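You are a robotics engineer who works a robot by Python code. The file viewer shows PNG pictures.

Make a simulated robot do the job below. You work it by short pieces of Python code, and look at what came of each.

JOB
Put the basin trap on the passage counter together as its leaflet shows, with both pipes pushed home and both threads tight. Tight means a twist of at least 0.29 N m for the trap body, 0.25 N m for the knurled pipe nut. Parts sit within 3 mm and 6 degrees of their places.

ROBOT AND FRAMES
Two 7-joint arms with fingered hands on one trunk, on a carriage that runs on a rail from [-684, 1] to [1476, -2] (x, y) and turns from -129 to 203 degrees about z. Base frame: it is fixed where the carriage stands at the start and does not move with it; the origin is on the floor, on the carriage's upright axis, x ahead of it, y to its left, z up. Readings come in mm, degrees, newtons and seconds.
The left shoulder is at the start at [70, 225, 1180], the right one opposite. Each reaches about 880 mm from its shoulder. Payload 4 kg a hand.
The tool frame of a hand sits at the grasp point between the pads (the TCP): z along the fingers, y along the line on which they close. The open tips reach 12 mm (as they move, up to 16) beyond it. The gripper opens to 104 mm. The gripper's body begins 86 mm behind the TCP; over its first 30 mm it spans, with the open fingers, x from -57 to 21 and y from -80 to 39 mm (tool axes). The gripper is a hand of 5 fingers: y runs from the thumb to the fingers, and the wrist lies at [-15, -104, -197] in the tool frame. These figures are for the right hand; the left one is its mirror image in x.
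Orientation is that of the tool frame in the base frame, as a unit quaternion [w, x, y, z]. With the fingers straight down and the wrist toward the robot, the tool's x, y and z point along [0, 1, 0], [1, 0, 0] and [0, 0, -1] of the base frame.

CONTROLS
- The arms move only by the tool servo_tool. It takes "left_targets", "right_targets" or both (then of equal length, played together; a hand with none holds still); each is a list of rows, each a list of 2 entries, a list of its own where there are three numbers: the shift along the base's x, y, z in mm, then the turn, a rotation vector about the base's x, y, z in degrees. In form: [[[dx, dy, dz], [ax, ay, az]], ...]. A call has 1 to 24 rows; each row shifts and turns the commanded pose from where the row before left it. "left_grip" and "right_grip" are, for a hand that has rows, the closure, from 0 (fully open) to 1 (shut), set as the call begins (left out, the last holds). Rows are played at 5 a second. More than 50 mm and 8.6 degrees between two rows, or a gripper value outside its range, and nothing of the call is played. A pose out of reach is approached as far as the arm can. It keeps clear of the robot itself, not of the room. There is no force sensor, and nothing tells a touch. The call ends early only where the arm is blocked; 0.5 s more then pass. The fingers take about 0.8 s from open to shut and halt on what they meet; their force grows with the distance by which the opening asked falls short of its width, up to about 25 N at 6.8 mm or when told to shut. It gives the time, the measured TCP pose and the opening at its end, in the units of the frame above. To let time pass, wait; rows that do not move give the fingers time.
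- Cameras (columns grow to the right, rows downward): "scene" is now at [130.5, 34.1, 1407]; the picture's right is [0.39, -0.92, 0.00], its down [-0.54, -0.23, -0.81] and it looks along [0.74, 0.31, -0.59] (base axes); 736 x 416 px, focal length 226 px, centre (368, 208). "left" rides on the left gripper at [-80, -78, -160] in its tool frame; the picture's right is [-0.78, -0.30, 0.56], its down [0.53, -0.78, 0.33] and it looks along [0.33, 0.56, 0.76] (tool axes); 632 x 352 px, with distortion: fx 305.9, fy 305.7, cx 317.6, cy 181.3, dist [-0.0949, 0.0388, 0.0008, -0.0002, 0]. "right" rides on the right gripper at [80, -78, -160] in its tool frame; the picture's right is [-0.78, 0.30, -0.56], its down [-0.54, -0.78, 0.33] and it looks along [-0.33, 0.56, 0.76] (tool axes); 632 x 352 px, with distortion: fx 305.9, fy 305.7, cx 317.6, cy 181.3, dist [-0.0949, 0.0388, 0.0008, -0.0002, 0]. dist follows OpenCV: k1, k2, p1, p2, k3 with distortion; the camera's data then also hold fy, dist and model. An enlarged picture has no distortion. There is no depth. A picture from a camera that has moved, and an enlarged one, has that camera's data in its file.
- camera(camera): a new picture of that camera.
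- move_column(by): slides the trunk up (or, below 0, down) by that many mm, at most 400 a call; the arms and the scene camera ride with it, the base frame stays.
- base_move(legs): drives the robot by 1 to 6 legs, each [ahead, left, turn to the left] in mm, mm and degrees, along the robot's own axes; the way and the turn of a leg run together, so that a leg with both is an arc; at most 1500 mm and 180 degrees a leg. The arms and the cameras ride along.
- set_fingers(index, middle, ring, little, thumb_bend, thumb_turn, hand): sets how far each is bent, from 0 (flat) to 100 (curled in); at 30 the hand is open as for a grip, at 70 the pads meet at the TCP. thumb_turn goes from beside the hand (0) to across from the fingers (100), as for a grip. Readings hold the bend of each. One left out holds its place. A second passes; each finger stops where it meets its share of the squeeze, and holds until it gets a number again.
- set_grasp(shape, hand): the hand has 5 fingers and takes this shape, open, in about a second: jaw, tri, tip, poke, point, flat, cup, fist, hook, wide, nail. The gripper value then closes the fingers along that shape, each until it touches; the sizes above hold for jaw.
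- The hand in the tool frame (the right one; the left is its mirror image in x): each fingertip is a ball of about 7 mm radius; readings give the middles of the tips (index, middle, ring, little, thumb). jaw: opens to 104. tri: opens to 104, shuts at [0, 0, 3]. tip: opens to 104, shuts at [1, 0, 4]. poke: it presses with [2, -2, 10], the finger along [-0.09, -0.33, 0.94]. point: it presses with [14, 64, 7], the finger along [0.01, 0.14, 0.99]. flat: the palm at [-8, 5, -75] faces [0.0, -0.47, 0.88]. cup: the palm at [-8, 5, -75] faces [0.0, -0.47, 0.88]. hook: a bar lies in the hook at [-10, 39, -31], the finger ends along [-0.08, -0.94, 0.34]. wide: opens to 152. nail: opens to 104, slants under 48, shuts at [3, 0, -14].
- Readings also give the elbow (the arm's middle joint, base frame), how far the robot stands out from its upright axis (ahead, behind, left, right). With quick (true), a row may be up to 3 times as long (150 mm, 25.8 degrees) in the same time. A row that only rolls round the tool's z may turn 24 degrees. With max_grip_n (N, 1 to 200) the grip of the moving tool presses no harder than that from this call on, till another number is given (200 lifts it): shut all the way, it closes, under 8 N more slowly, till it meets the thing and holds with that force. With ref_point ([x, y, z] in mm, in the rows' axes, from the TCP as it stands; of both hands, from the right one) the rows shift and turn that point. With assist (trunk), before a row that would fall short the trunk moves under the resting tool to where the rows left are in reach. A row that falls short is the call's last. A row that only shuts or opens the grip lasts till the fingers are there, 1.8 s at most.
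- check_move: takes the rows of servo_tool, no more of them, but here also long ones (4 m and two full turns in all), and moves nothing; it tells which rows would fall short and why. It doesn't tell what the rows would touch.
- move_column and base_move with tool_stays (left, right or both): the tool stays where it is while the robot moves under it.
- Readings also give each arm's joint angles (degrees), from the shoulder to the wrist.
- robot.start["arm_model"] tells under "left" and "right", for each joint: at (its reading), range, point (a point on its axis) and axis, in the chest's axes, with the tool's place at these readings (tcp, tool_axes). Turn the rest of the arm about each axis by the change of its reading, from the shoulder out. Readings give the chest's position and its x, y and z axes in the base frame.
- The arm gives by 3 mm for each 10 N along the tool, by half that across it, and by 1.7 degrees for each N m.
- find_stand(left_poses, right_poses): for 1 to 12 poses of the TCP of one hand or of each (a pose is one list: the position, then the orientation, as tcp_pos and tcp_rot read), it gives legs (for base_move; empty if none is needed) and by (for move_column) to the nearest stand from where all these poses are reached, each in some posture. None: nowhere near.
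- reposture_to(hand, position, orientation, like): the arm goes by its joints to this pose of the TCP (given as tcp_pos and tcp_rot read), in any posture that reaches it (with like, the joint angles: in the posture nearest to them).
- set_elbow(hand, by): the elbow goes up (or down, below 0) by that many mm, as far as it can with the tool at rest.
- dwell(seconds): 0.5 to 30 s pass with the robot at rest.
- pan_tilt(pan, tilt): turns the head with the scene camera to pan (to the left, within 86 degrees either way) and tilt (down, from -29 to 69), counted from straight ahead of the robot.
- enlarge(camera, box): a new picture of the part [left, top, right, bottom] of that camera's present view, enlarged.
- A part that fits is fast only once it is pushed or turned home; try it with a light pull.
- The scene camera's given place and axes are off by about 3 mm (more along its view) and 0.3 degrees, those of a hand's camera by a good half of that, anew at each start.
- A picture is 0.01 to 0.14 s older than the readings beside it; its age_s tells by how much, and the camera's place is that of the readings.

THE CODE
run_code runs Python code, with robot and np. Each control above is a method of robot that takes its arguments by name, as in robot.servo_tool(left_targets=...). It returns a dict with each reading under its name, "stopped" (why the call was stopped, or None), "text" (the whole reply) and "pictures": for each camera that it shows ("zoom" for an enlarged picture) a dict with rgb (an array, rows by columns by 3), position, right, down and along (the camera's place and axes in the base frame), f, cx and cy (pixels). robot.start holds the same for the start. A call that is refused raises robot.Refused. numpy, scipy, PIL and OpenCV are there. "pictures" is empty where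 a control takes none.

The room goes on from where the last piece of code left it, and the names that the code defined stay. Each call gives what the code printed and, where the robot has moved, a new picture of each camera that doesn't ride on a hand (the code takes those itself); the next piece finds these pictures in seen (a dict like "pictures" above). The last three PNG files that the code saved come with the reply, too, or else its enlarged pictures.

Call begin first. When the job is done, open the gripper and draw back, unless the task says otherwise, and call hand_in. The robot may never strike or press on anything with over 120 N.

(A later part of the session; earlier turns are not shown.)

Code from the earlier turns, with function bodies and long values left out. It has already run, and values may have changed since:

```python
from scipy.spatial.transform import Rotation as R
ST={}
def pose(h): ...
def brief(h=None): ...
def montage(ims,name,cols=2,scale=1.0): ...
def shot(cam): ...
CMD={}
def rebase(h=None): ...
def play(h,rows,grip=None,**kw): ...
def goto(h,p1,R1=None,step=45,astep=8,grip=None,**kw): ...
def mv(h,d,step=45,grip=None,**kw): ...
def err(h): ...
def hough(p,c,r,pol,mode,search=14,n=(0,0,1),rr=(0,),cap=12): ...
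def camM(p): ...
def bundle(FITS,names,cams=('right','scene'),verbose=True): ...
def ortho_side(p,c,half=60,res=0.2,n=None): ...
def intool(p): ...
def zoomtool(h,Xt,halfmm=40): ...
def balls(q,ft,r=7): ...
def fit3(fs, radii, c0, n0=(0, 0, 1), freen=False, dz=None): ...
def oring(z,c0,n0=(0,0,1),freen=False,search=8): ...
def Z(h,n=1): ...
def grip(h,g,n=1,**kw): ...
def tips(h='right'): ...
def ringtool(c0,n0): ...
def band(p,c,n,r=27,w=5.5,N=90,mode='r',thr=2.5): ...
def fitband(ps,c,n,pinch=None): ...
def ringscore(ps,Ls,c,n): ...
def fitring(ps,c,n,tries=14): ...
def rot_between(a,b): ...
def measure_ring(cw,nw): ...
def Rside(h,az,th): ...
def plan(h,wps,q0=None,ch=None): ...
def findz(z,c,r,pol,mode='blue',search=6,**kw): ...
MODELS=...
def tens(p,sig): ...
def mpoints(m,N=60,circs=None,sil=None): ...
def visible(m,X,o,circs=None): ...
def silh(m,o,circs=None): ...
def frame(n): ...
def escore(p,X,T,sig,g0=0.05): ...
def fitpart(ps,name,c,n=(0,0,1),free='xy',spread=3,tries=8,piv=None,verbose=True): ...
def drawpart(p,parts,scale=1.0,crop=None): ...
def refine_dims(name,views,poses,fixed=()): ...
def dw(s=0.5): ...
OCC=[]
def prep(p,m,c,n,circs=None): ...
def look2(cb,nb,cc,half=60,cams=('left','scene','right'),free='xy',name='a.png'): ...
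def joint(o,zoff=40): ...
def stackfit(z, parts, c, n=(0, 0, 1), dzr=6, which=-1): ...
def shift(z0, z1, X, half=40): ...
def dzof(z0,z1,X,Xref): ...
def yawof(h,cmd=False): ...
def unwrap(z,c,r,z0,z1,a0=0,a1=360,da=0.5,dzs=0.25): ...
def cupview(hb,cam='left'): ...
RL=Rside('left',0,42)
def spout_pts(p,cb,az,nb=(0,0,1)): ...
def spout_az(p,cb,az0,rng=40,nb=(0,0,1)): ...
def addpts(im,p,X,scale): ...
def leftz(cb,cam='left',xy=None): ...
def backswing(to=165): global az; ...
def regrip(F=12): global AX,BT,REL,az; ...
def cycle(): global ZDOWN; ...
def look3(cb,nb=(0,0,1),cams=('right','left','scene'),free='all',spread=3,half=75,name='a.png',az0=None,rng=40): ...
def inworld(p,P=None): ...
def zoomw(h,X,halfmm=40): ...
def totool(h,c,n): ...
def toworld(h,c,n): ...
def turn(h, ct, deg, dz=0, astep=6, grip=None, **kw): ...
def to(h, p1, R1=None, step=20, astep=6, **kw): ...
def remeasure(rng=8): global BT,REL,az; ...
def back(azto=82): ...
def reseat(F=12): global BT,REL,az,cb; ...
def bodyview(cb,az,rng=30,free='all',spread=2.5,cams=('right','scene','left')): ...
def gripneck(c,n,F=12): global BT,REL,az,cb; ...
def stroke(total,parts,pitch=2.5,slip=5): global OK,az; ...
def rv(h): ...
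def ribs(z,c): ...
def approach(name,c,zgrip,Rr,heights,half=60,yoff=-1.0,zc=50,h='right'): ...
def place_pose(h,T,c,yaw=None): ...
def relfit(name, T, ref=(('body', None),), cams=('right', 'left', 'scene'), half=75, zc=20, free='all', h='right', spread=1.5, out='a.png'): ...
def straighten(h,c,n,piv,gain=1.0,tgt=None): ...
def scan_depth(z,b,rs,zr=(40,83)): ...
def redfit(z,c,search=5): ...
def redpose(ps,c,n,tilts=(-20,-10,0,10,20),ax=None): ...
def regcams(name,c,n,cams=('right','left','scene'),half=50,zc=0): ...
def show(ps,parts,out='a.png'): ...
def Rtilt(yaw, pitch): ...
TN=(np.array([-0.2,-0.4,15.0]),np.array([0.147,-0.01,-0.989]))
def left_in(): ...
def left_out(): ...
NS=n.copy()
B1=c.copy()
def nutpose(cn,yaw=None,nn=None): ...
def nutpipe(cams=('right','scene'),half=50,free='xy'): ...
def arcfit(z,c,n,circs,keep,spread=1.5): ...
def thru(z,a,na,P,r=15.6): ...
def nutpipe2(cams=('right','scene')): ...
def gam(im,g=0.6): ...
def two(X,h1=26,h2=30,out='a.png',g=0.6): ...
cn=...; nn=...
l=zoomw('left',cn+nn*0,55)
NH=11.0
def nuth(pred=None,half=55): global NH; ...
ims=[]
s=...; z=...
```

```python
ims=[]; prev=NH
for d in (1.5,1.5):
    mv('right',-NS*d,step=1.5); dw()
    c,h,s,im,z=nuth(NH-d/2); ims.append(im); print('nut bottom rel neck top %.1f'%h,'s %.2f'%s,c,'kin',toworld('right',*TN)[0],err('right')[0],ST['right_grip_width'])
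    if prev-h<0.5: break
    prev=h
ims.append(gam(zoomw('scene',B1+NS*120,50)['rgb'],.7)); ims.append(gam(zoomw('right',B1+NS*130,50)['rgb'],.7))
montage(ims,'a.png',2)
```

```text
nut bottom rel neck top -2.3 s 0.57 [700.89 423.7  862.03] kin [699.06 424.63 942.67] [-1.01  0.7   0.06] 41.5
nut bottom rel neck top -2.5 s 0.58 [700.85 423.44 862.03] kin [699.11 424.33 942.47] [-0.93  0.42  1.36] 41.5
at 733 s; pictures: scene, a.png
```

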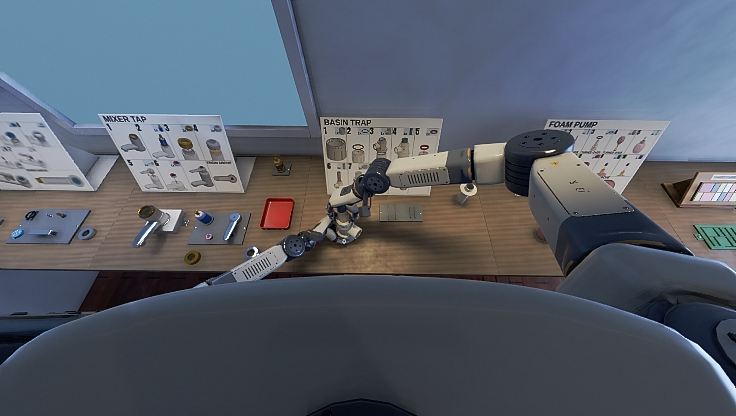

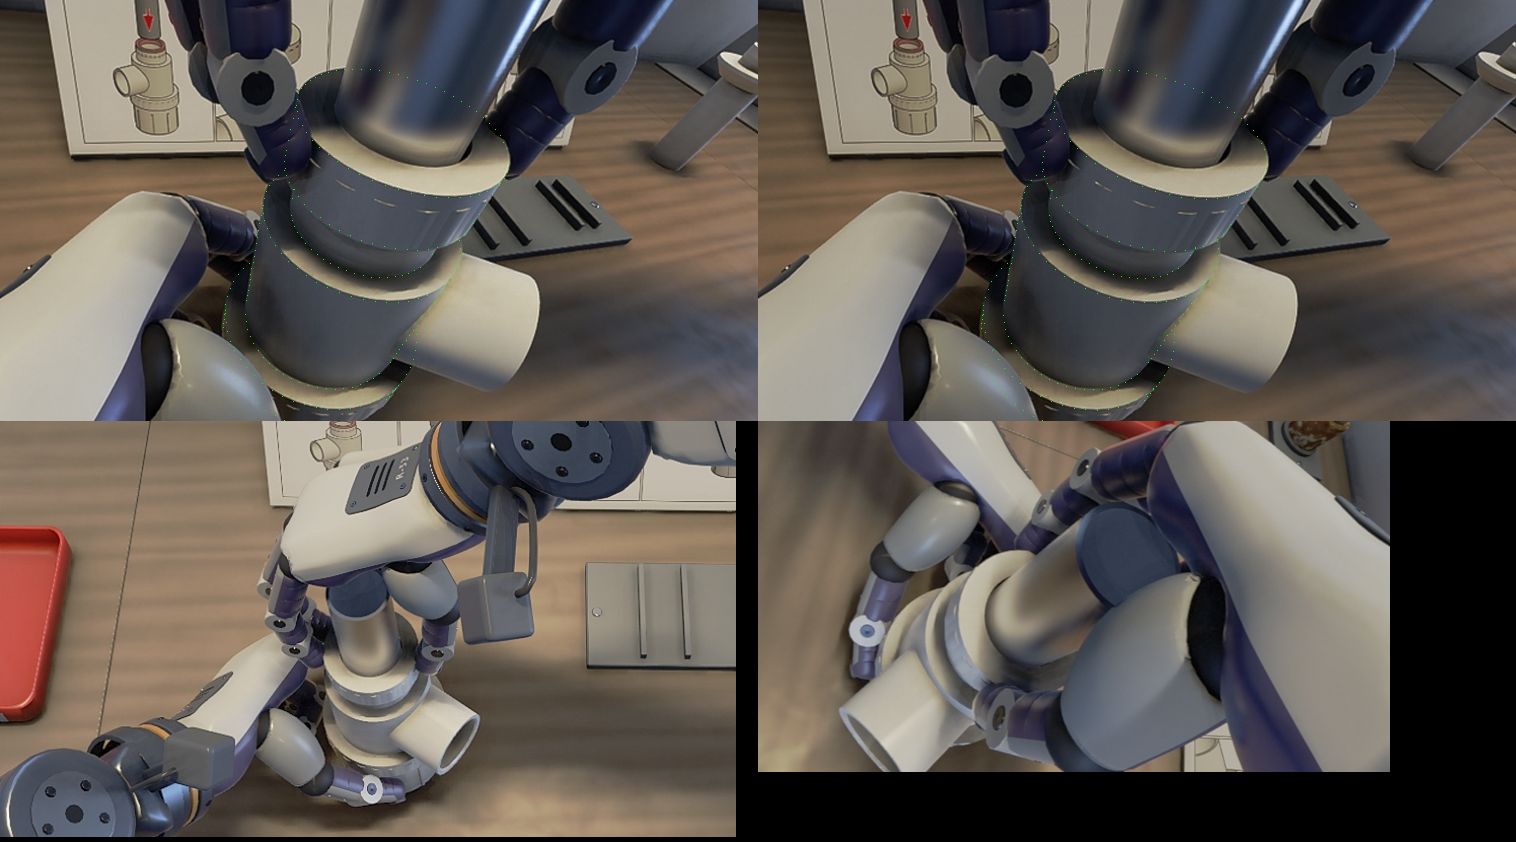

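```python
def nturn(deg,dz=0,astep=5,ct=None,h='right',**kw):
    p,Rr=pose(h); o=-Rr.apply(TN[0] if ct is None else ct); n=int(np.ceil(abs(deg)/astep)); rows=[]; prev=o
    for i in range(1,n+1):
        q=R.from_rotvec(NS*np.radians(deg*i/n)).apply(o)+NS*dz*i/n; rows.append([(q-prev).tolist(),(NS*deg/n).tolist()]); prev=q
    return play(h,rows,None,**kw)
def knurl(z,c,h):
    return unwrap(z,c+NS*(83.4+h),25.6,-1,17,195,275,0.125,0.15)
def report(tag=''):
    c,h,s,im,z=nuth(); a=spout_az(z,c,SAZ_,8,NS)
    print(tag,'yaw %.0f'%yawof('right',True),'h %.1f s %.2f'%(h,s),'body',c[:2],'az',a[0],'kin',toworld('right',*TN)[0],'err',err('right')[0],'rvR',rv('right').round(2).tolist(),'w',ST['right_grip_width'])
    return im,z,c,h
SAZ_=-37; ims=[]; ks=[]
im,z,c,h=report(); ks.append(knurl(z,c,h))
for k in range(3):
    nturn(-30,-0.25); dw(); im,z,c,h=report(); ims.append(im); ks.append(knurl(z,c,h))
    if not 36<ST['right_grip_width']<46: break
montage(ims,'a.png',2); montage([gam(k,.6) for k in ks],'b.png',1,1.5); brief()
```

```text
yaw 79 h -2.5 s 0.58 body [700.85 423.44] az -36.5 kin [699.11 424.33 942.47] err [-0.93  0.42  1.36] rvR [0.18, 0.15, -0.01] w 41.5
 yaw 49 h -2.6 s 0.59 body [701.35 422.6 ] az -37.5 kin [699.76 422.57 941.96] err [-0.27 -1.27  1.1 ] rvR [-0.04, 0.15, 0.26] w 41.5
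 yaw 19 h -2.9 s 0.57 body [701.09 422.79] az -38.0 kin [700.34 423.41 941.84] err [ 0.3  -0.45  1.22] rvR [0.12, 0.11, 0.19] w 41.2
 yaw -11 h -3.1 s 0.51 body [700.98 423.05] az -37.5 kin [699.68 422.74 942.42] err [-0.35 -1.12  2.05] rvR [0.17, 0.08, 0.18] w 41.1
left pos [700.9 424.6 845.4] x [-0.67  0.01 -0.74] y [0.   1.   0.01] z [ 0.74  0.   -0.67] w 55.0 J [5.7, 32.5, -51.8, 80.2, 89.1, -5.0, -2.4]
right pos [701.6 423.1 957.3] x [-0.97  0.18  0.13] y [ 0.18  0.98 -0.02] z [-0.14  0.   -0.99] w 41.1 J [37.1, 10.9, -85.0, 98.0, 1.5, -87.7, 98.7]
t 739.1 stopped None
at 739 s; pictures: scene, a.png, b.png
```

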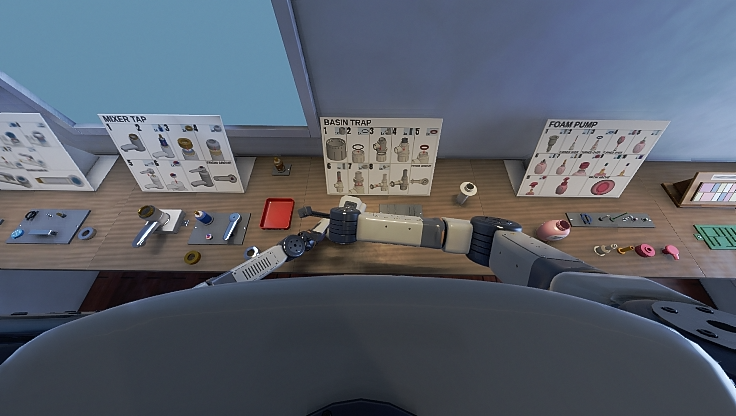

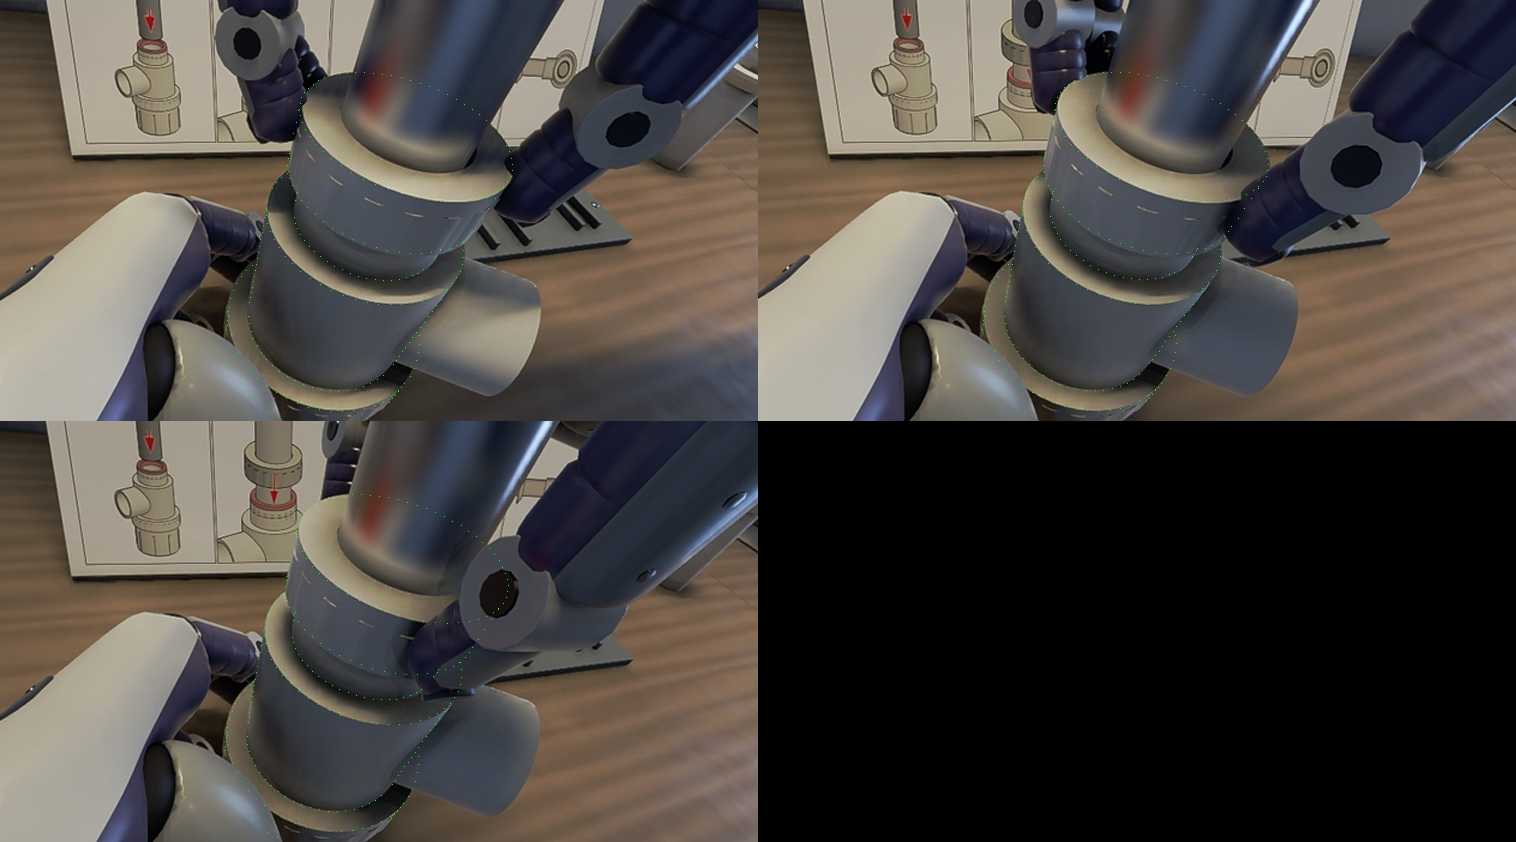

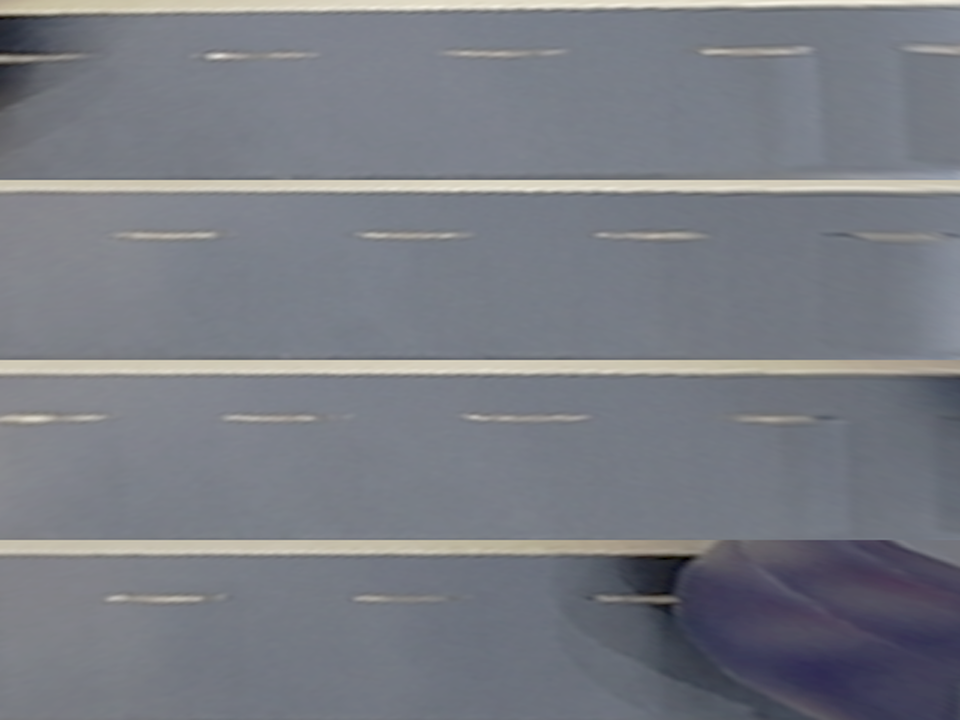

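```python
l=shot('left'); r=shot('right'); montage([gam(l['rgb'],.7),gam(r['rgb'],.7)],'a.png',2,1.35)
print([j['range'] for j in robot.start['arm_model']['right']['joints']] if isinstance(robot.start['arm_model']['right'],dict) and 'joints' in robot.start['arm_model']['right'] else robot.start['arm_model']['right'])
P0=CMD['right'][0]
for pitch in (82,70):
    print(pitch); plan('right',[(P0,Rtilt(y,pitch)) for y in (0,40,80,120,160,185)])
```

```text
{'at': [102.17, 7.84, -75.9, 72.56, -116.49, 91.89, -118.82], 'range': [[-66.0, 170.0], [-23.0, 147.0], [-147.0, 147.0], [2.0, 144.0], [-164.0, 164.0], [-115.0, 115.0], [-172.0, 172.0]], 'point': [[70.0, -155.0, 0.0], [70.0, -225.0, 0.0], [168.7, -238.9, 21.3], [400.8, -252.2, 76.3], [456.1, -170.8, 111.1], [535.5, 19.7, 180.0], [568.5, 19.8, 136.0]], 'axis': [[0.0, -1.0, 0.0], [0.2108, 0.0, -0.9775], [0.9684, -0.1364, 0.2088], [-0.2369, -0.2413, 0.9411], [0.3646, 0.8758, 0.3164], [-0.7003, 0.4818, -0.5267], [0.6014, 0.0006, -0.799]], 'slides': [False, False, False, False, False, False, False], 'tcp': [639.8, 34.8, -17.3], 'tool_axes': [[-0.0006, 1.0, 0.0003], [1.0, 0.0006, -0.0006], [-0.0006, 0.0003, -1.0]]}
82
[701.95 424.22 955.25] err 0.0 [ 28.  13. -75. 100.  -4. -79.  81.] [1054.  236. 1140.]
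[701.95 424.22 955.25] err 0.0 [ 31.  20. -70.  99.  22. -56.  35.] [1096.  244. 1156.]
[701.95 424.22 955.25] err 0.0 [ 41.  19. -73.  86.  65. -52. -22.] [1089.  292. 1190.]
[701.95 424.22 955.25] err 0.0 [ 47.   8. -71.  67.  84. -75. -70.] [1023.  322. 1205.]
[701.95 424.22 955.25] err 0.0 [  54.   -7.  -78.   45.   87.  -94. -106.] [ 937.  343. 1239.]
[701.95 424.22 955.25] err 0.0 [  56.  -15.  -84.   36.   81. -102. -128.] [ 889.  338. 1254.]
70
[701.95 424.22 955.25] err 0.0 [ 21.  17. -68. 102.  -5. -66.  82.] [1080.  199. 1128.]
[701.95 424.22 955.25] err 0.0 [ 33.  23. -71.  96.  38. -45.  32.] [1116.  252. 1169.]
[701.95 424.22 955.25] err 0.0 [ 41.  16. -68.  77.  79. -59. -30.] [1070.  294. 1185.]
[701.95 424.22 955.25] err 0.0 [ 49.  -0. -70.  50.  88. -84. -71.] [ 976.  332. 1217.]
[701.95 424.22 955.25] err 1.8 [  58.  -19.  -90.   23.   95.  -98. -109.] [ 867.  337. 1268.]
[701.95 424.22 955.25] err 21.2 [  55.  -19.  -84.   30.   75. -107. -122.] [ 867.  328. 1254.]
at 739 s; pictures: a.png
```

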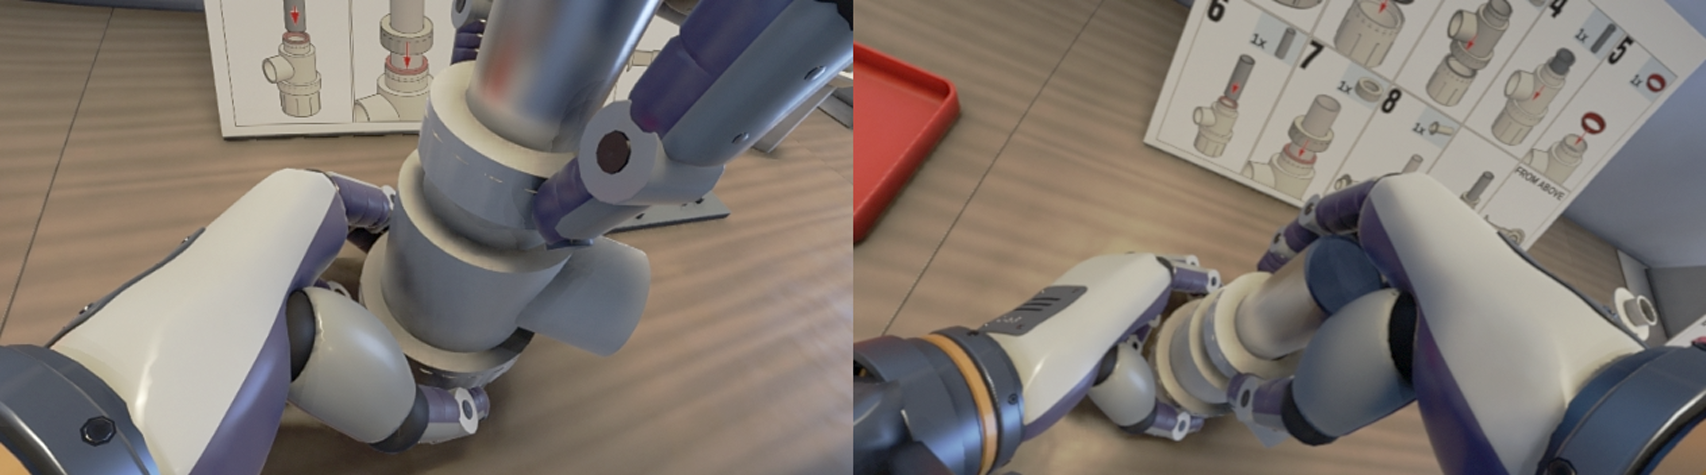

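```python
AXP=np.array([699.8,423.3,945.2]); CT=np.array([0,-0.7,3.7]); PITCH=67
def gpose(yaw,h,pitch=None):
    Rr=rot_between([0,0,1],NS)*Rtilt(yaw,PITCH if pitch is None else pitch); return AXP+NS*(h+8.7)-Rr.apply(CT),Rr
def yw():
    y=pose('right')[1].apply([0,1,0]); a=np.degrees(np.arctan2(-y[0],y[1])); return a+360 if a<-90 else a
def swing(y1,h,astep=7):
    rebase('right'); y0=yw(); n=int(np.ceil(abs(y1-y0)/astep)); p0,R0=CMD['right']; rows=[]
    for i in range(1,n+1):
        p1,R1=gpose(y0+(y1-y0)*i/n,h); rows.append([(p1-p0).tolist(),np.degrees((R1*R0.inv()).as_rotvec()).tolist()]); p0,R0=p1,R1
    return play('right',rows)
mv('right',NS*2,step=2); grip('right',0.3,2); dw(); im,z,c,h=report('open')
to('right',*gpose(-11,NH+2.5,82),step=3); goto('right',*gpose(-5,NH+1.5),step=3,astep=4); dw(); im1,z,c,h=report('tilted')
swing(55,NH+1); dw(); im2,z,c,h=report('mid'); 
montage([im,im1,im2,gam(zoomw('right',B1+NS*130,55)['rgb'],.7)],'a.png',2); brief()
```

```text
open yaw -11 h -3.4 s 0.54 body [700.71 423.18] az -37.0 kin [698.78 422.61 942.72] err [-1.22 -1.25  0.35] rvR [0.07, 0.09, 0.32] w 74.7
tilted yaw -5 h -3.4 s 0.57 body [700.84 422.6 ] az -37.5 kin [696.83 424.37 942.32] err [1.13 0.47 0.88] rvR [-0.03, -0.21, 0.04] w 74.7
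mid yaw 55 h -3.3 s 0.56 body [700.8  422.38] az -37.0 kin [695.95 419.33 942.18] err [-1.24 -0.54  1.08] rvR [-0.3, -0.01, 0.01] w 74.7
left pos [700.7 424.8 845. ] x [-0.67  0.   -0.74] y [0. 1. 0.] z [ 0.74  0.   -0.67] w 55.0 J [5.7, 32.5, -51.8, 80.0, 89.5, -5.0, -2.8]
right pos [698.7 424.5 956. ] x [-0.53 -0.75  0.4 ] y [-0.82  0.57 -0.02] z [-0.21 -0.34 -0.92] w 74.7 J [79.0, 13.6, -131.1, 87.4, 78.5, -4.8, 36.1]
t 747.1 stopped None
at 747 s; pictures: scene, a.png
```

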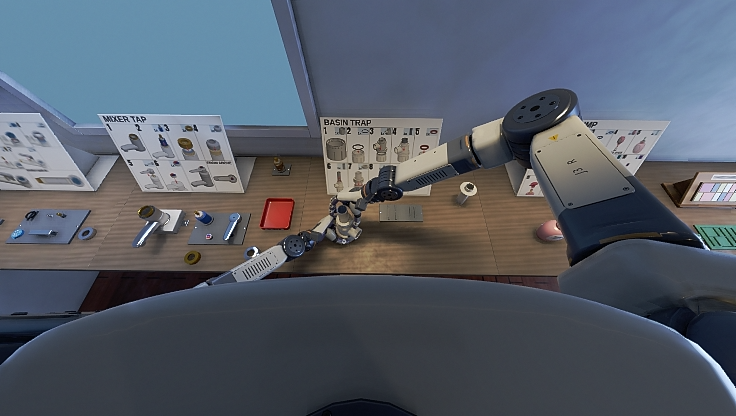

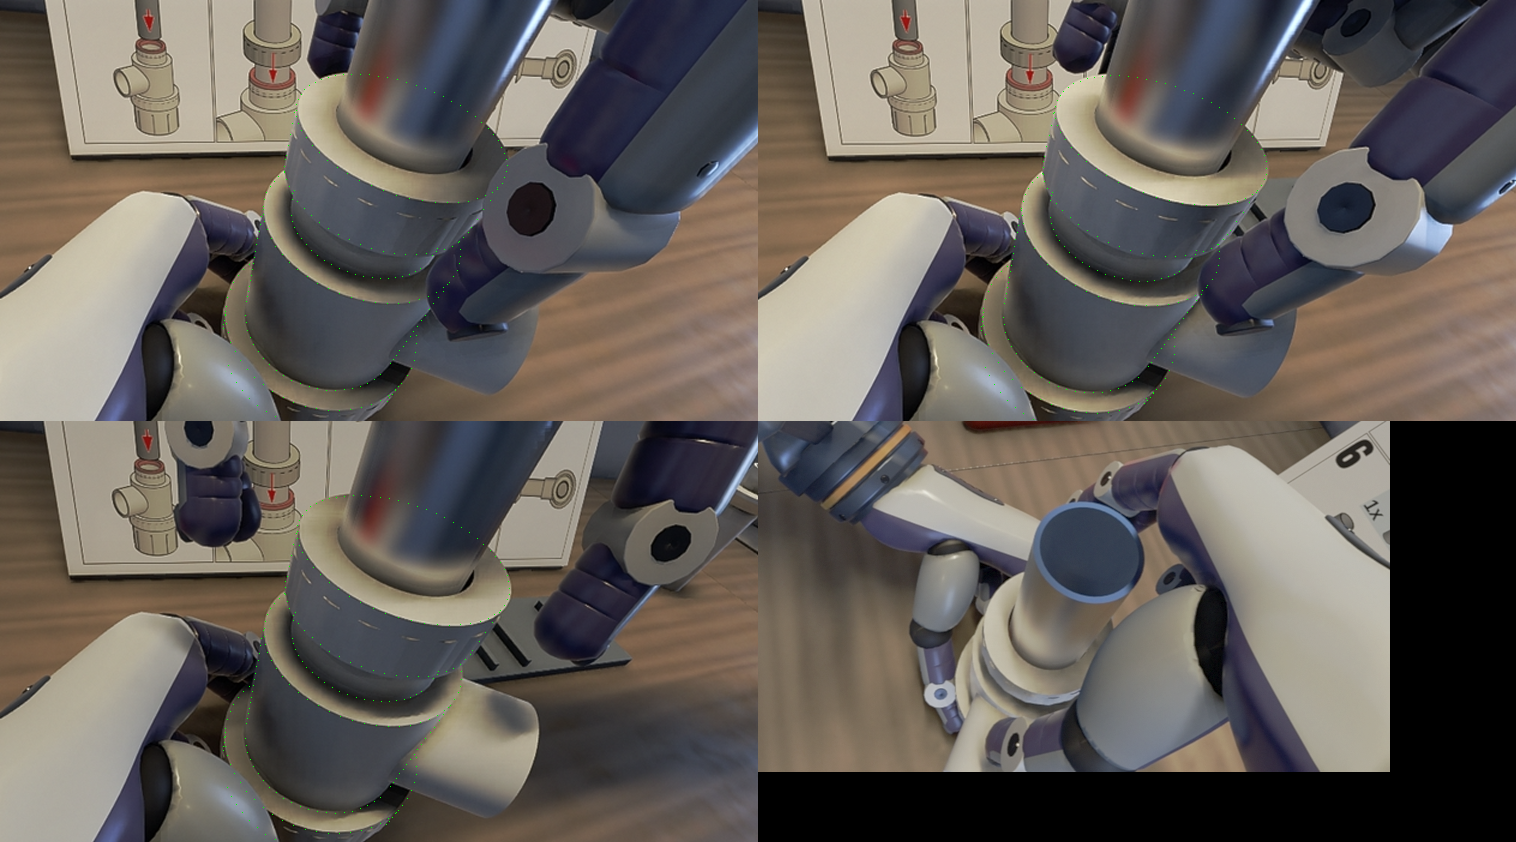

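```python
swing(120,NH+0.3); dw(); brief(); print(ST['right_elbow'])
p,Rr=pose('right'); print('grip centre rel axis',p+Rr.apply(CT)-AXP-NS*(NH+8.7))
grip('right',0.42,1,max_grip_n=10); grip('right',1.0,2,max_grip_n=10); dw(); rebase('right'); im0,z,c,h=report('closed'); print(tips('right')[[0,1,4]])
ims=[im0]
for k in range(3):
    nturn(-43,-0.3-(0.5 if k==0 else 0),ct=CT); dw(); im,z,c,h=report(); ims.append(im)
    if not 36<ST['right_grip_width']<47: break
montage(ims,'a.png',2); brief()
```

```text
left pos [700.6 424.8 844.9] x [-0.67  0.   -0.74] y [0. 1. 0.] z [ 0.74  0.   -0.67] w 54.8 J [6.3, 32.9, -52.8, 80.2, 88.9, -4.3, -1.3]
right pos [700.  425.2 952.9] x [ 0.45 -0.79  0.41] y [-0.87 -0.5  -0.  ] z [ 0.2  -0.35 -0.91] w 74.7 J [74.1, -9.1, -134.9, 43.2, -20.1, 65.8, 93.2]
t 750.4 stopped None
[928.3, 386.2, 1326.3]
grip centre rel axis [ 1.63  0.86 -1.09]
closed yaw 120 h -3.4 s 0.49 body [701.49 422.93] az -37.0 kin [702.89 420.07 939.12] err [0. 0. 0.] rvR [0.0, 0.0, 0.0] w 42.8
[[  9.5  28.7   3.4]
 [ -8.7  28.4   3.7]
 [ -0.6 -30.5   2.7]]
 yaw 77 h -2.9 s 0.58 body [701.54 424.21] az -36.5 kin [698.96 421.21 938.48] err [-0.88  1.36  0.2 ] rvR [0.03, 0.06, 0.29] w 43.1
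 yaw 34 h -3.6 s 0.61 body [700.39 422.87] az -37.0 kin [697.25 421.24 938.24] err [-0.14 -0.46  0.28] rvR [-0.28, 0.27, 0.42] w 42.4
 yaw -9 h -4.0 s 0.54 body [700.28 423.77] az -37.5 kin [696.59 424.59 938.3 ] err [-0.47 -0.22  0.76] rvR [-0.08, -0.2, 0.16] w 42.4
left pos [700.6 425.1 844.9] x [-0.67  0.   -0.74] y [0. 1. 0.] z [ 0.74 -0.   -0.67] w 54.8 J [6.1, 32.8, -52.3, 80.2, 88.5, -4.8, -1.3]
right pos [702.  424.3 952.3] x [-0.92  0.15  0.37] y [ 0.16  0.99 -0.01] z [-0.37  0.05 -0.93] w 42.4 J [63.1, 12.8, -118.2, 102.2, 9.4, -70.7, 138.6]
t 762.7 stopped None
at 763 s; pictures: scene, a.png
```

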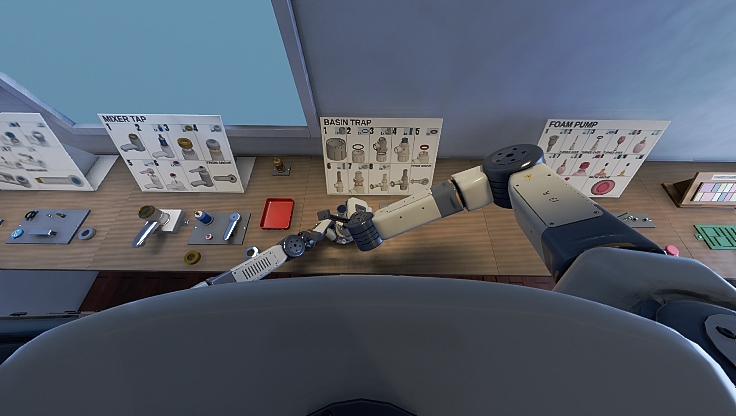

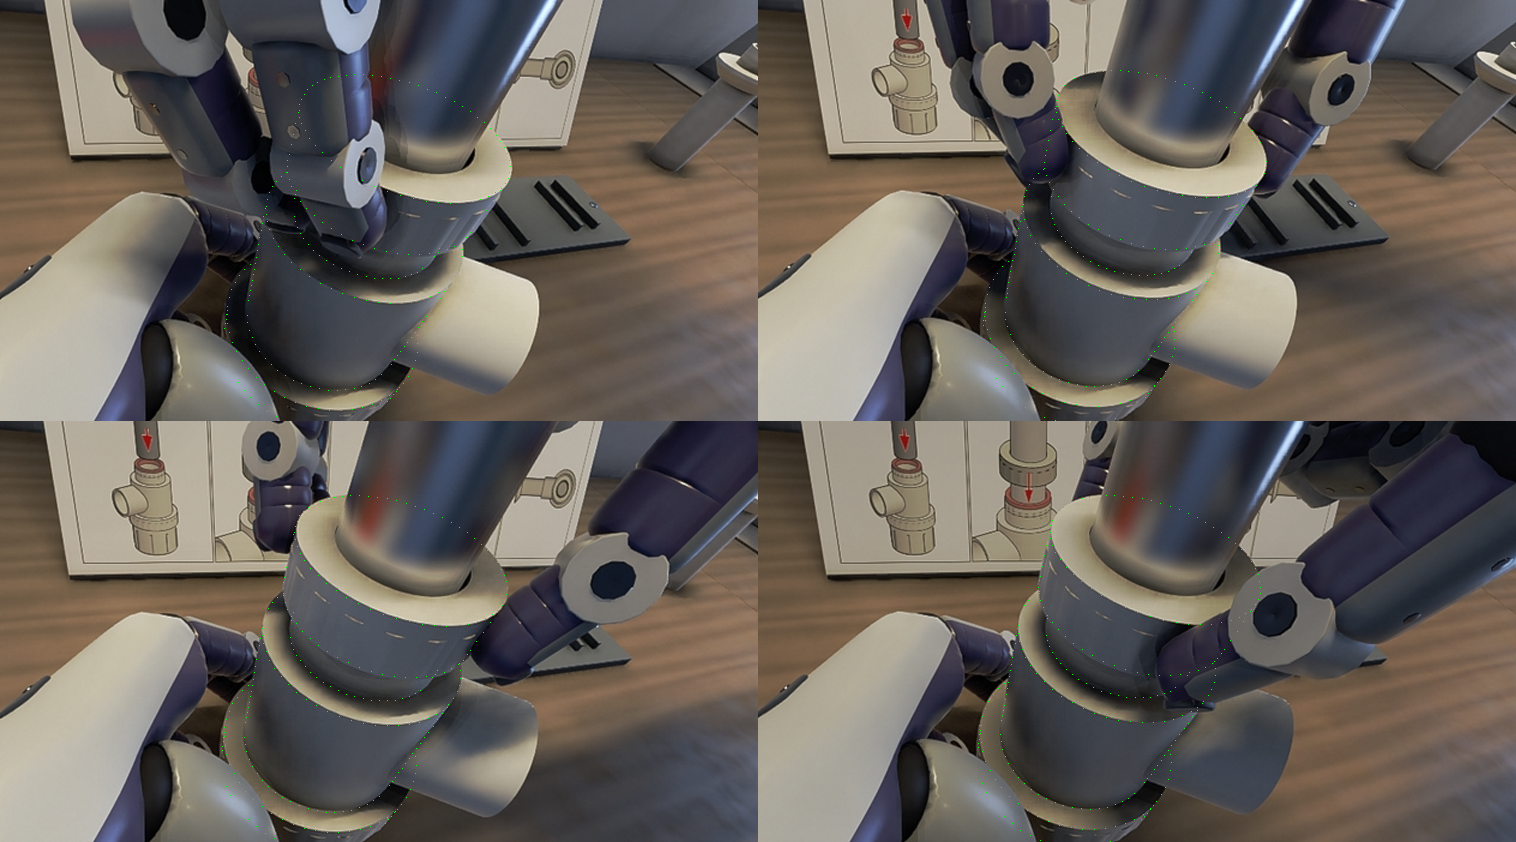

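```python
from scipy.ndimage import gaussian_filter
def kphase(z,c,h):
    u=unwrap(z,c+NS*(83.4+h),25.6,10.5,14.3,185,280,0.25,0.1).astype(float); g=u[...,0]-0.6*u[...,2]; g=gaussian_filter(g,(1,2)); v=g[6:-6].max(0)-np.median(g,0)
    a=np.arange(185,280,0.25); body=(np.median(u[...,1],0)>0.6*np.median(u[...,1])) ; v=np.clip(v,0,np.percentile(v,85)); v=(v-v[body].mean())*body
    F=np.sum(v*np.exp(1j*np.radians(a)*18)); return (np.degrees(np.angle(F))/18)%20, abs(F)/(np.abs(v).sum()+1e-9)
def rep(tag=''):
    c,h,s,im,z=nuth(); a=spout_az(z,c,SAZ_,8,NS); ph,q=kphase(z,c,h); y=yw()
    print(tag,'yaw %.1f'%y,'h %.1f s %.2f'%(h,s),'body',c[:2].round(1),'az',a[0],'rel %.1f q %.2f'%((ph-y)%20,q),'err',err('right')[0].round(1),'rvR %.2f'%rv('right')[2],'yawL %.2f'%yawL(),'w',ST['right_grip_width'])
    return im,z,c,h
def yawL(): return np.degrees((pose('left')[1]*RL.inv()).as_rotvec())[2]
def ncycle(F=10,y0=118,seg=(43,43,43)):
    grip('right',0.3,2); swing(y0,NH+0.8); dw()
    p,Rr=pose('right'); d=p+Rr.apply(CT)-AXP-NS*(NH+8.7); print('grip centre off',d)
    if np.linalg.norm(d)>2.5: rebase('right'); mv('right',-0.5*d,step=2); dw()
    grip('right',0.42,1,max_grip_n=F); grip('right',1.0,2,max_grip_n=F); dw(); rebase('right'); ims=[rep('closed')[0]]
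    for k,s in enumerate(seg):
        nturn(-s,-2.5*s/360-(0.3 if k==0 else 0),ct=CT); dw(); im,z,c,h=rep(); ims.append(im)
        if not 36<ST['right_grip_width']<47 or np.linalg.norm(c-B1)>5 or rv('right')[2]>0.75: print('STOP'); return False,ims
    return True,ims
for i in range(2):
    ok,ims=ncycle()
    if not ok: break
montage(ims,'a.png',2); brief()
```

```text
grip centre off [-1.7   0.32  1.88]
closed yaw 118.1 h -4.0 s 0.51 body [700.7 423. ] az -36.5 rel 2.6 q 0.46 err [0. 0. 0.] rvR 0.00 yawL -0.16 w 43.1
 yaw 75.0 h -4.1 s 0.56 body [700.8 422.7] az -36.5 rel 4.0 q 0.72 err [ 1.2 -0.9  0.1] rvR -0.07 yawL -0.16 w 42.9
 yaw 31.9 h -4.7 s 0.59 body [700.8 422.4] az -37.0 rel 3.6 q 0.69 err [ 0.   0.7 -0.5] rvR -0.20 yawL -0.22 w 43.3
 yaw -11.1 h -5.0 s 0.54 body [700.  423.4] az -37.0 rel 1.8 q 0.54 err [ 0.1 -0.  -0.5] rvR -0.13 yawL -0.16 w 43.0
grip centre off [-0.24  0.74  1.61]
closed yaw 117.6 h -5.2 s 0.52 body [700.3 422.5] az -36.5 rel 15.0 q 0.33 err [0. 0. 0.] rvR 0.00 yawL -0.16 w 44.4
 yaw 74.7 h -5.4 s 0.58 body [699.2 422.6] az -36.0 rel 14.6 q 0.68 err [ 0.4 -0.5 -0.5] rvR 0.10 yawL -0.16 w 43.6
 yaw 31.8 h -5.4 s 0.61 body [699.5 423.4] az -36.0 rel 14.8 q 0.71 err [ 0.4 -0.2  0.2] rvR 0.23 yawL -0.16 w 43.6
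 yaw -11.1 h -5.6 s 0.55 body [699. 424.] az -36.5 rel 15.4 q 0.62 err [ 0.8 -0.1  1.1] rvR 0.29 yawL -0.21 w 43.2
left pos [700.4 424.9 845.2] x [-0.67  0.   -0.74] y [0. 1. 0.] z [ 0.74 -0.   -0.67] w 54.2 J [5.9, 32.3, -51.9, 79.4, 93.2, -5.1, -6.4]
right pos [701.6 424.1 953.7] x [-0.91  0.18  0.37] y [ 0.19  0.98 -0.01] z [-0.36  0.06 -0.93] w 43.2 J [61.4, 12.5, -116.8, 101.5, 9.1, -72.7, 138.6]
t 800.7 stopped None
at 801 s; pictures: scene, a.png
```

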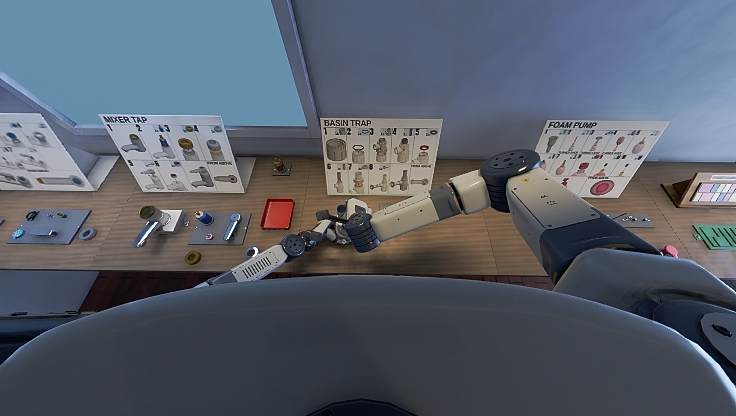

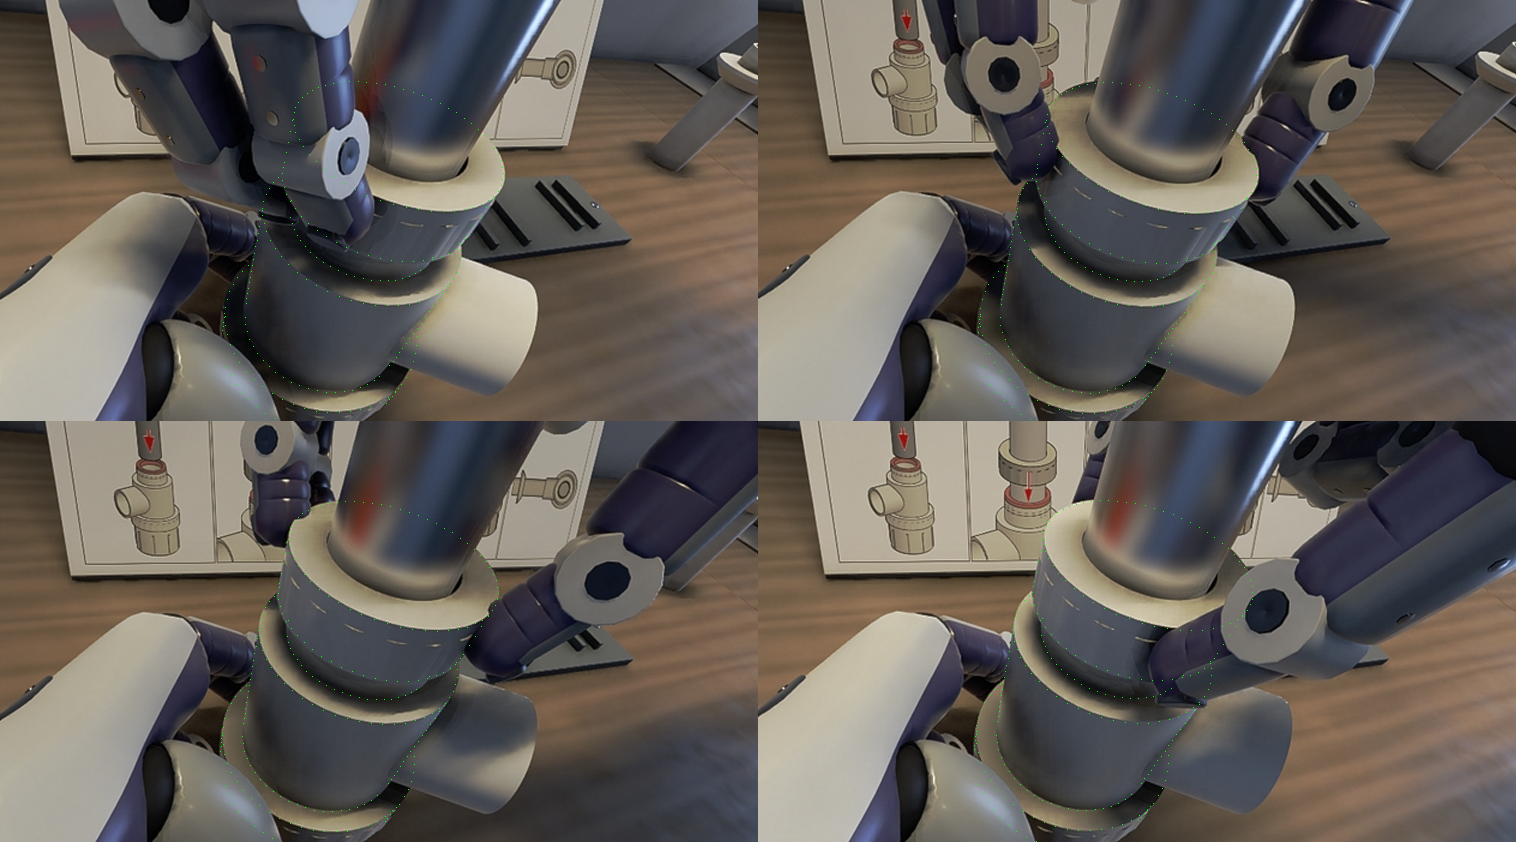

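```python
def restack(out='b.png'):
    global B1,NS,AXP
    ps=[zoomw(k,B1+NS*75,85 if k!='scene' else 60) for k in ('left','scene','right')]; OCC.clear()
    m=dict(circ=[[65.6,29],[16,28.9],[16.4,36],[83.4+NH+15.5,25.6],[83.4+NH,25.6],[159.1,16],[159.1,14.2]],sol=lambda c:[(0,16.4,36),(16.4,65.6,29),(83.4+NH,83.4+NH+15.5,25.6),(83,159.1,16)])
    MODELS['stk']=m; c,n=fitpart(ps,'stk',B1,NS,free='all',spread=1.3,tries=4)
    montage([drawpart(p,[('stk',c,n)],1.2) for p in ps],out,2); return c,n
grip('right',0.3,2); swing(70,NH+0.5); dw(); c,n=restack(); print(B1,NS,c+n*83.4)
```

```text
stk at [698.38 421.68 861.67] n [-0.006, 0.015, 1.0] score 0.62
[701.46 421.23 862.07] [-0.01  0.02  1.  ] [697.88 422.92 945.06]
at 806 s; pictures: scene, b.png
```

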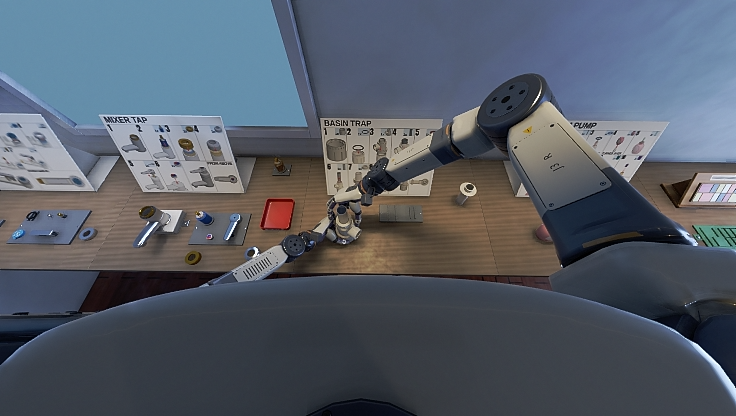

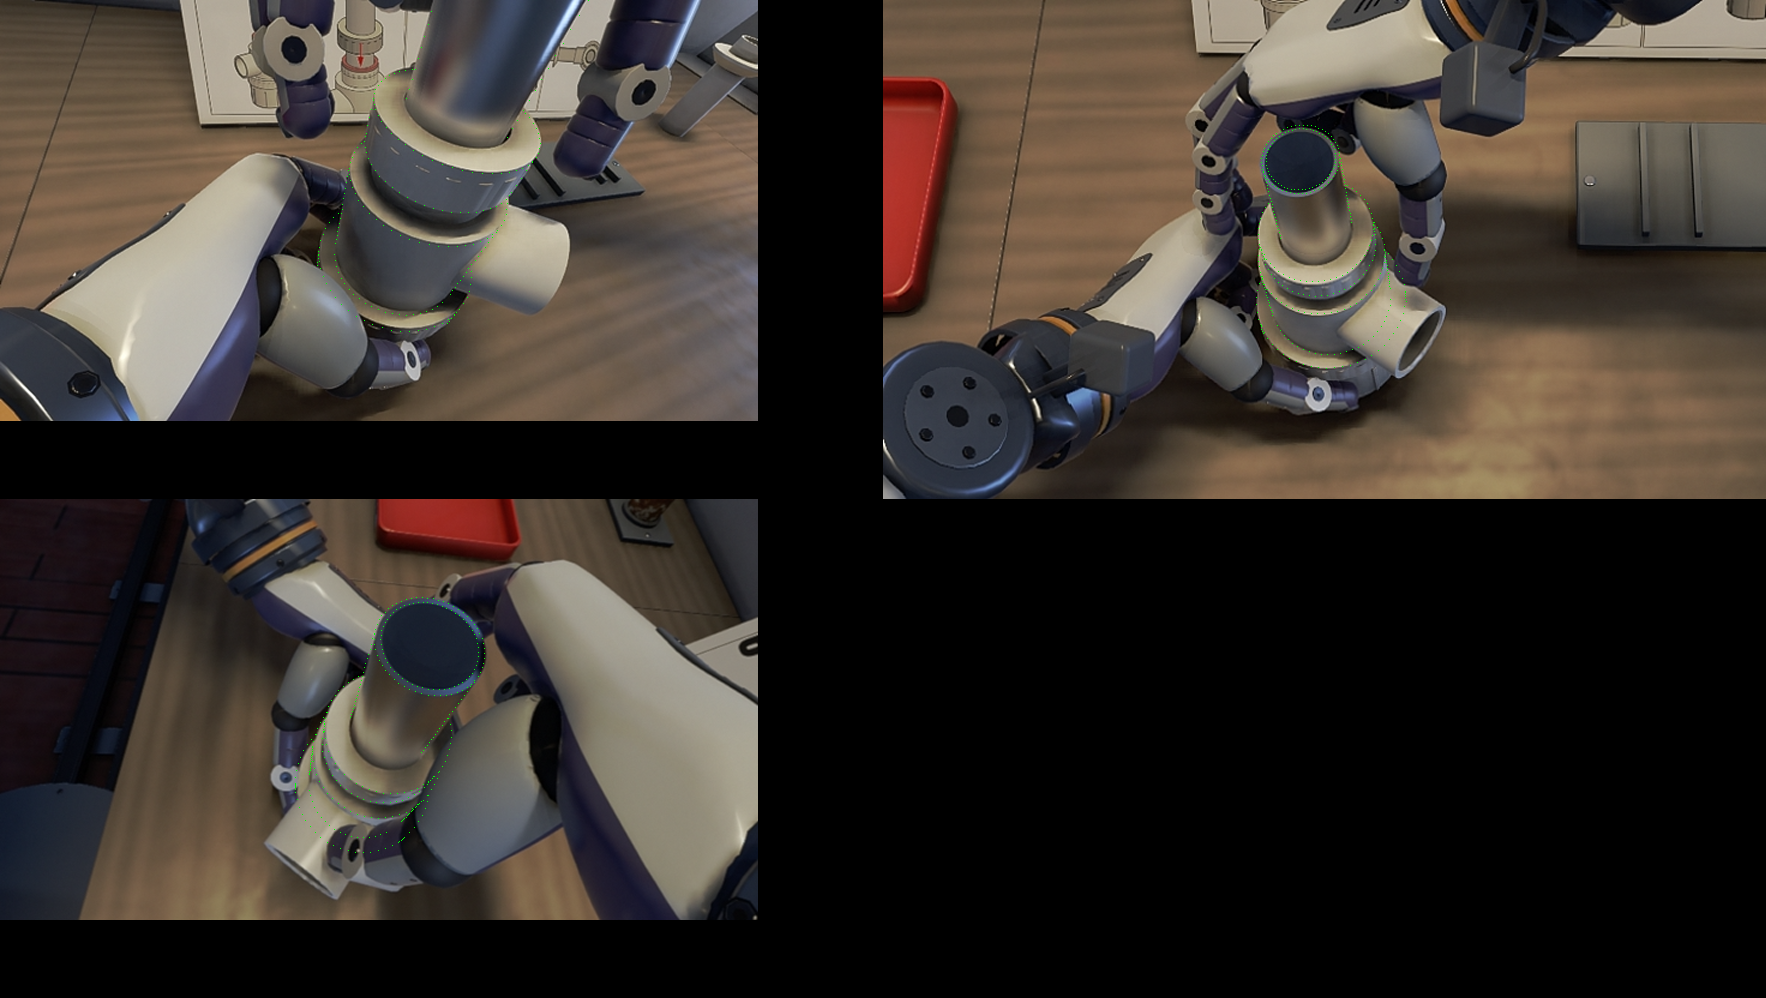

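```python
B1,NS=c.copy(),n.copy(); AXP=c+n*83.4+[0,0,-0.6]
for i in range(2):
    ok,ims=ncycle()
    if not ok: break
montage(ims,'a.png',2); brief()
```

```text
grip centre off [-1.35 -1.77  1.09]
closed yaw 117.8 h -6.0 s 0.52 body [698.3 423.1] az -35.0 rel 5.8 q 0.54 err [0. 0. 0.] rvR 0.00 yawL -0.01 w 41.5
 yaw 74.9 h -6.2 s 0.58 body [699.2 422.6] az -36.0 rel 8.7 q 0.71 err [ 1.   1.  -1.4] rvR 0.12 yawL -0.16 w 41.3
 yaw 32.0 h -6.5 s 0.60 body [699.2 422.4] az -36.5 rel 9.3 q 0.69 err [ 1.6  0.3 -0.4] rvR 0.21 yawL -0.16 w 41.3
 yaw -11.1 h -6.9 s 0.54 body [698.4 422.8] az -36.0 rel 7.5 q 0.55 err [ 0.6  0.9 -0.4] rvR 0.07 yawL -0.07 w 43.2
grip centre off [-0.76  0.57  1.65]
closed yaw 117.9 h -6.9 s 0.53 body [698.3 423.3] az -35.0 rel 18.9 q 0.37 err [0. 0. 0.] rvR 0.00 yawL -0.12 w 43.9
 yaw 75.2 h -7.1 s 0.59 body [698.7 422.7] az -36.0 rel 0.3 q 0.73 err [-0.3 -1.5  0.2] rvR 0.22 yawL -0.27 w 43.5
 yaw 32.1 h -7.3 s 0.61 body [698.2 423.2] az -36.0 rel 0.1 q 0.69 err [ 0.8 -0.5  0.7] rvR 0.16 yawL -0.27 w 43.3
 yaw -10.8 h -7.7 s 0.54 body [697.9 423.1] az -36.0 rel 0.2 q 0.58 err [ 0.2 -0.7 -0.4] rvR 0.25 yawL -0.27 w 42.4
left pos [700.7 424.5 845. ] x [-0.67  0.01 -0.74] y [0. 1. 0.] z [ 0.74 -0.   -0.67] w 52.8 J [5.4, 31.9, -51.1, 79.2, 94.0, -5.5, -8.0]
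right pos [698.8 423.2 949.6] x [-0.91  0.18  0.38] y [ 0.19  0.98 -0.01] z [-0.38  0.07 -0.92] w 42.4 J [59.6, 12.8, -115.5, 100.8, 7.1, -72.1, 137.7]
t 838.9 stopped None
at 839 s; pictures: scene, a.png
```

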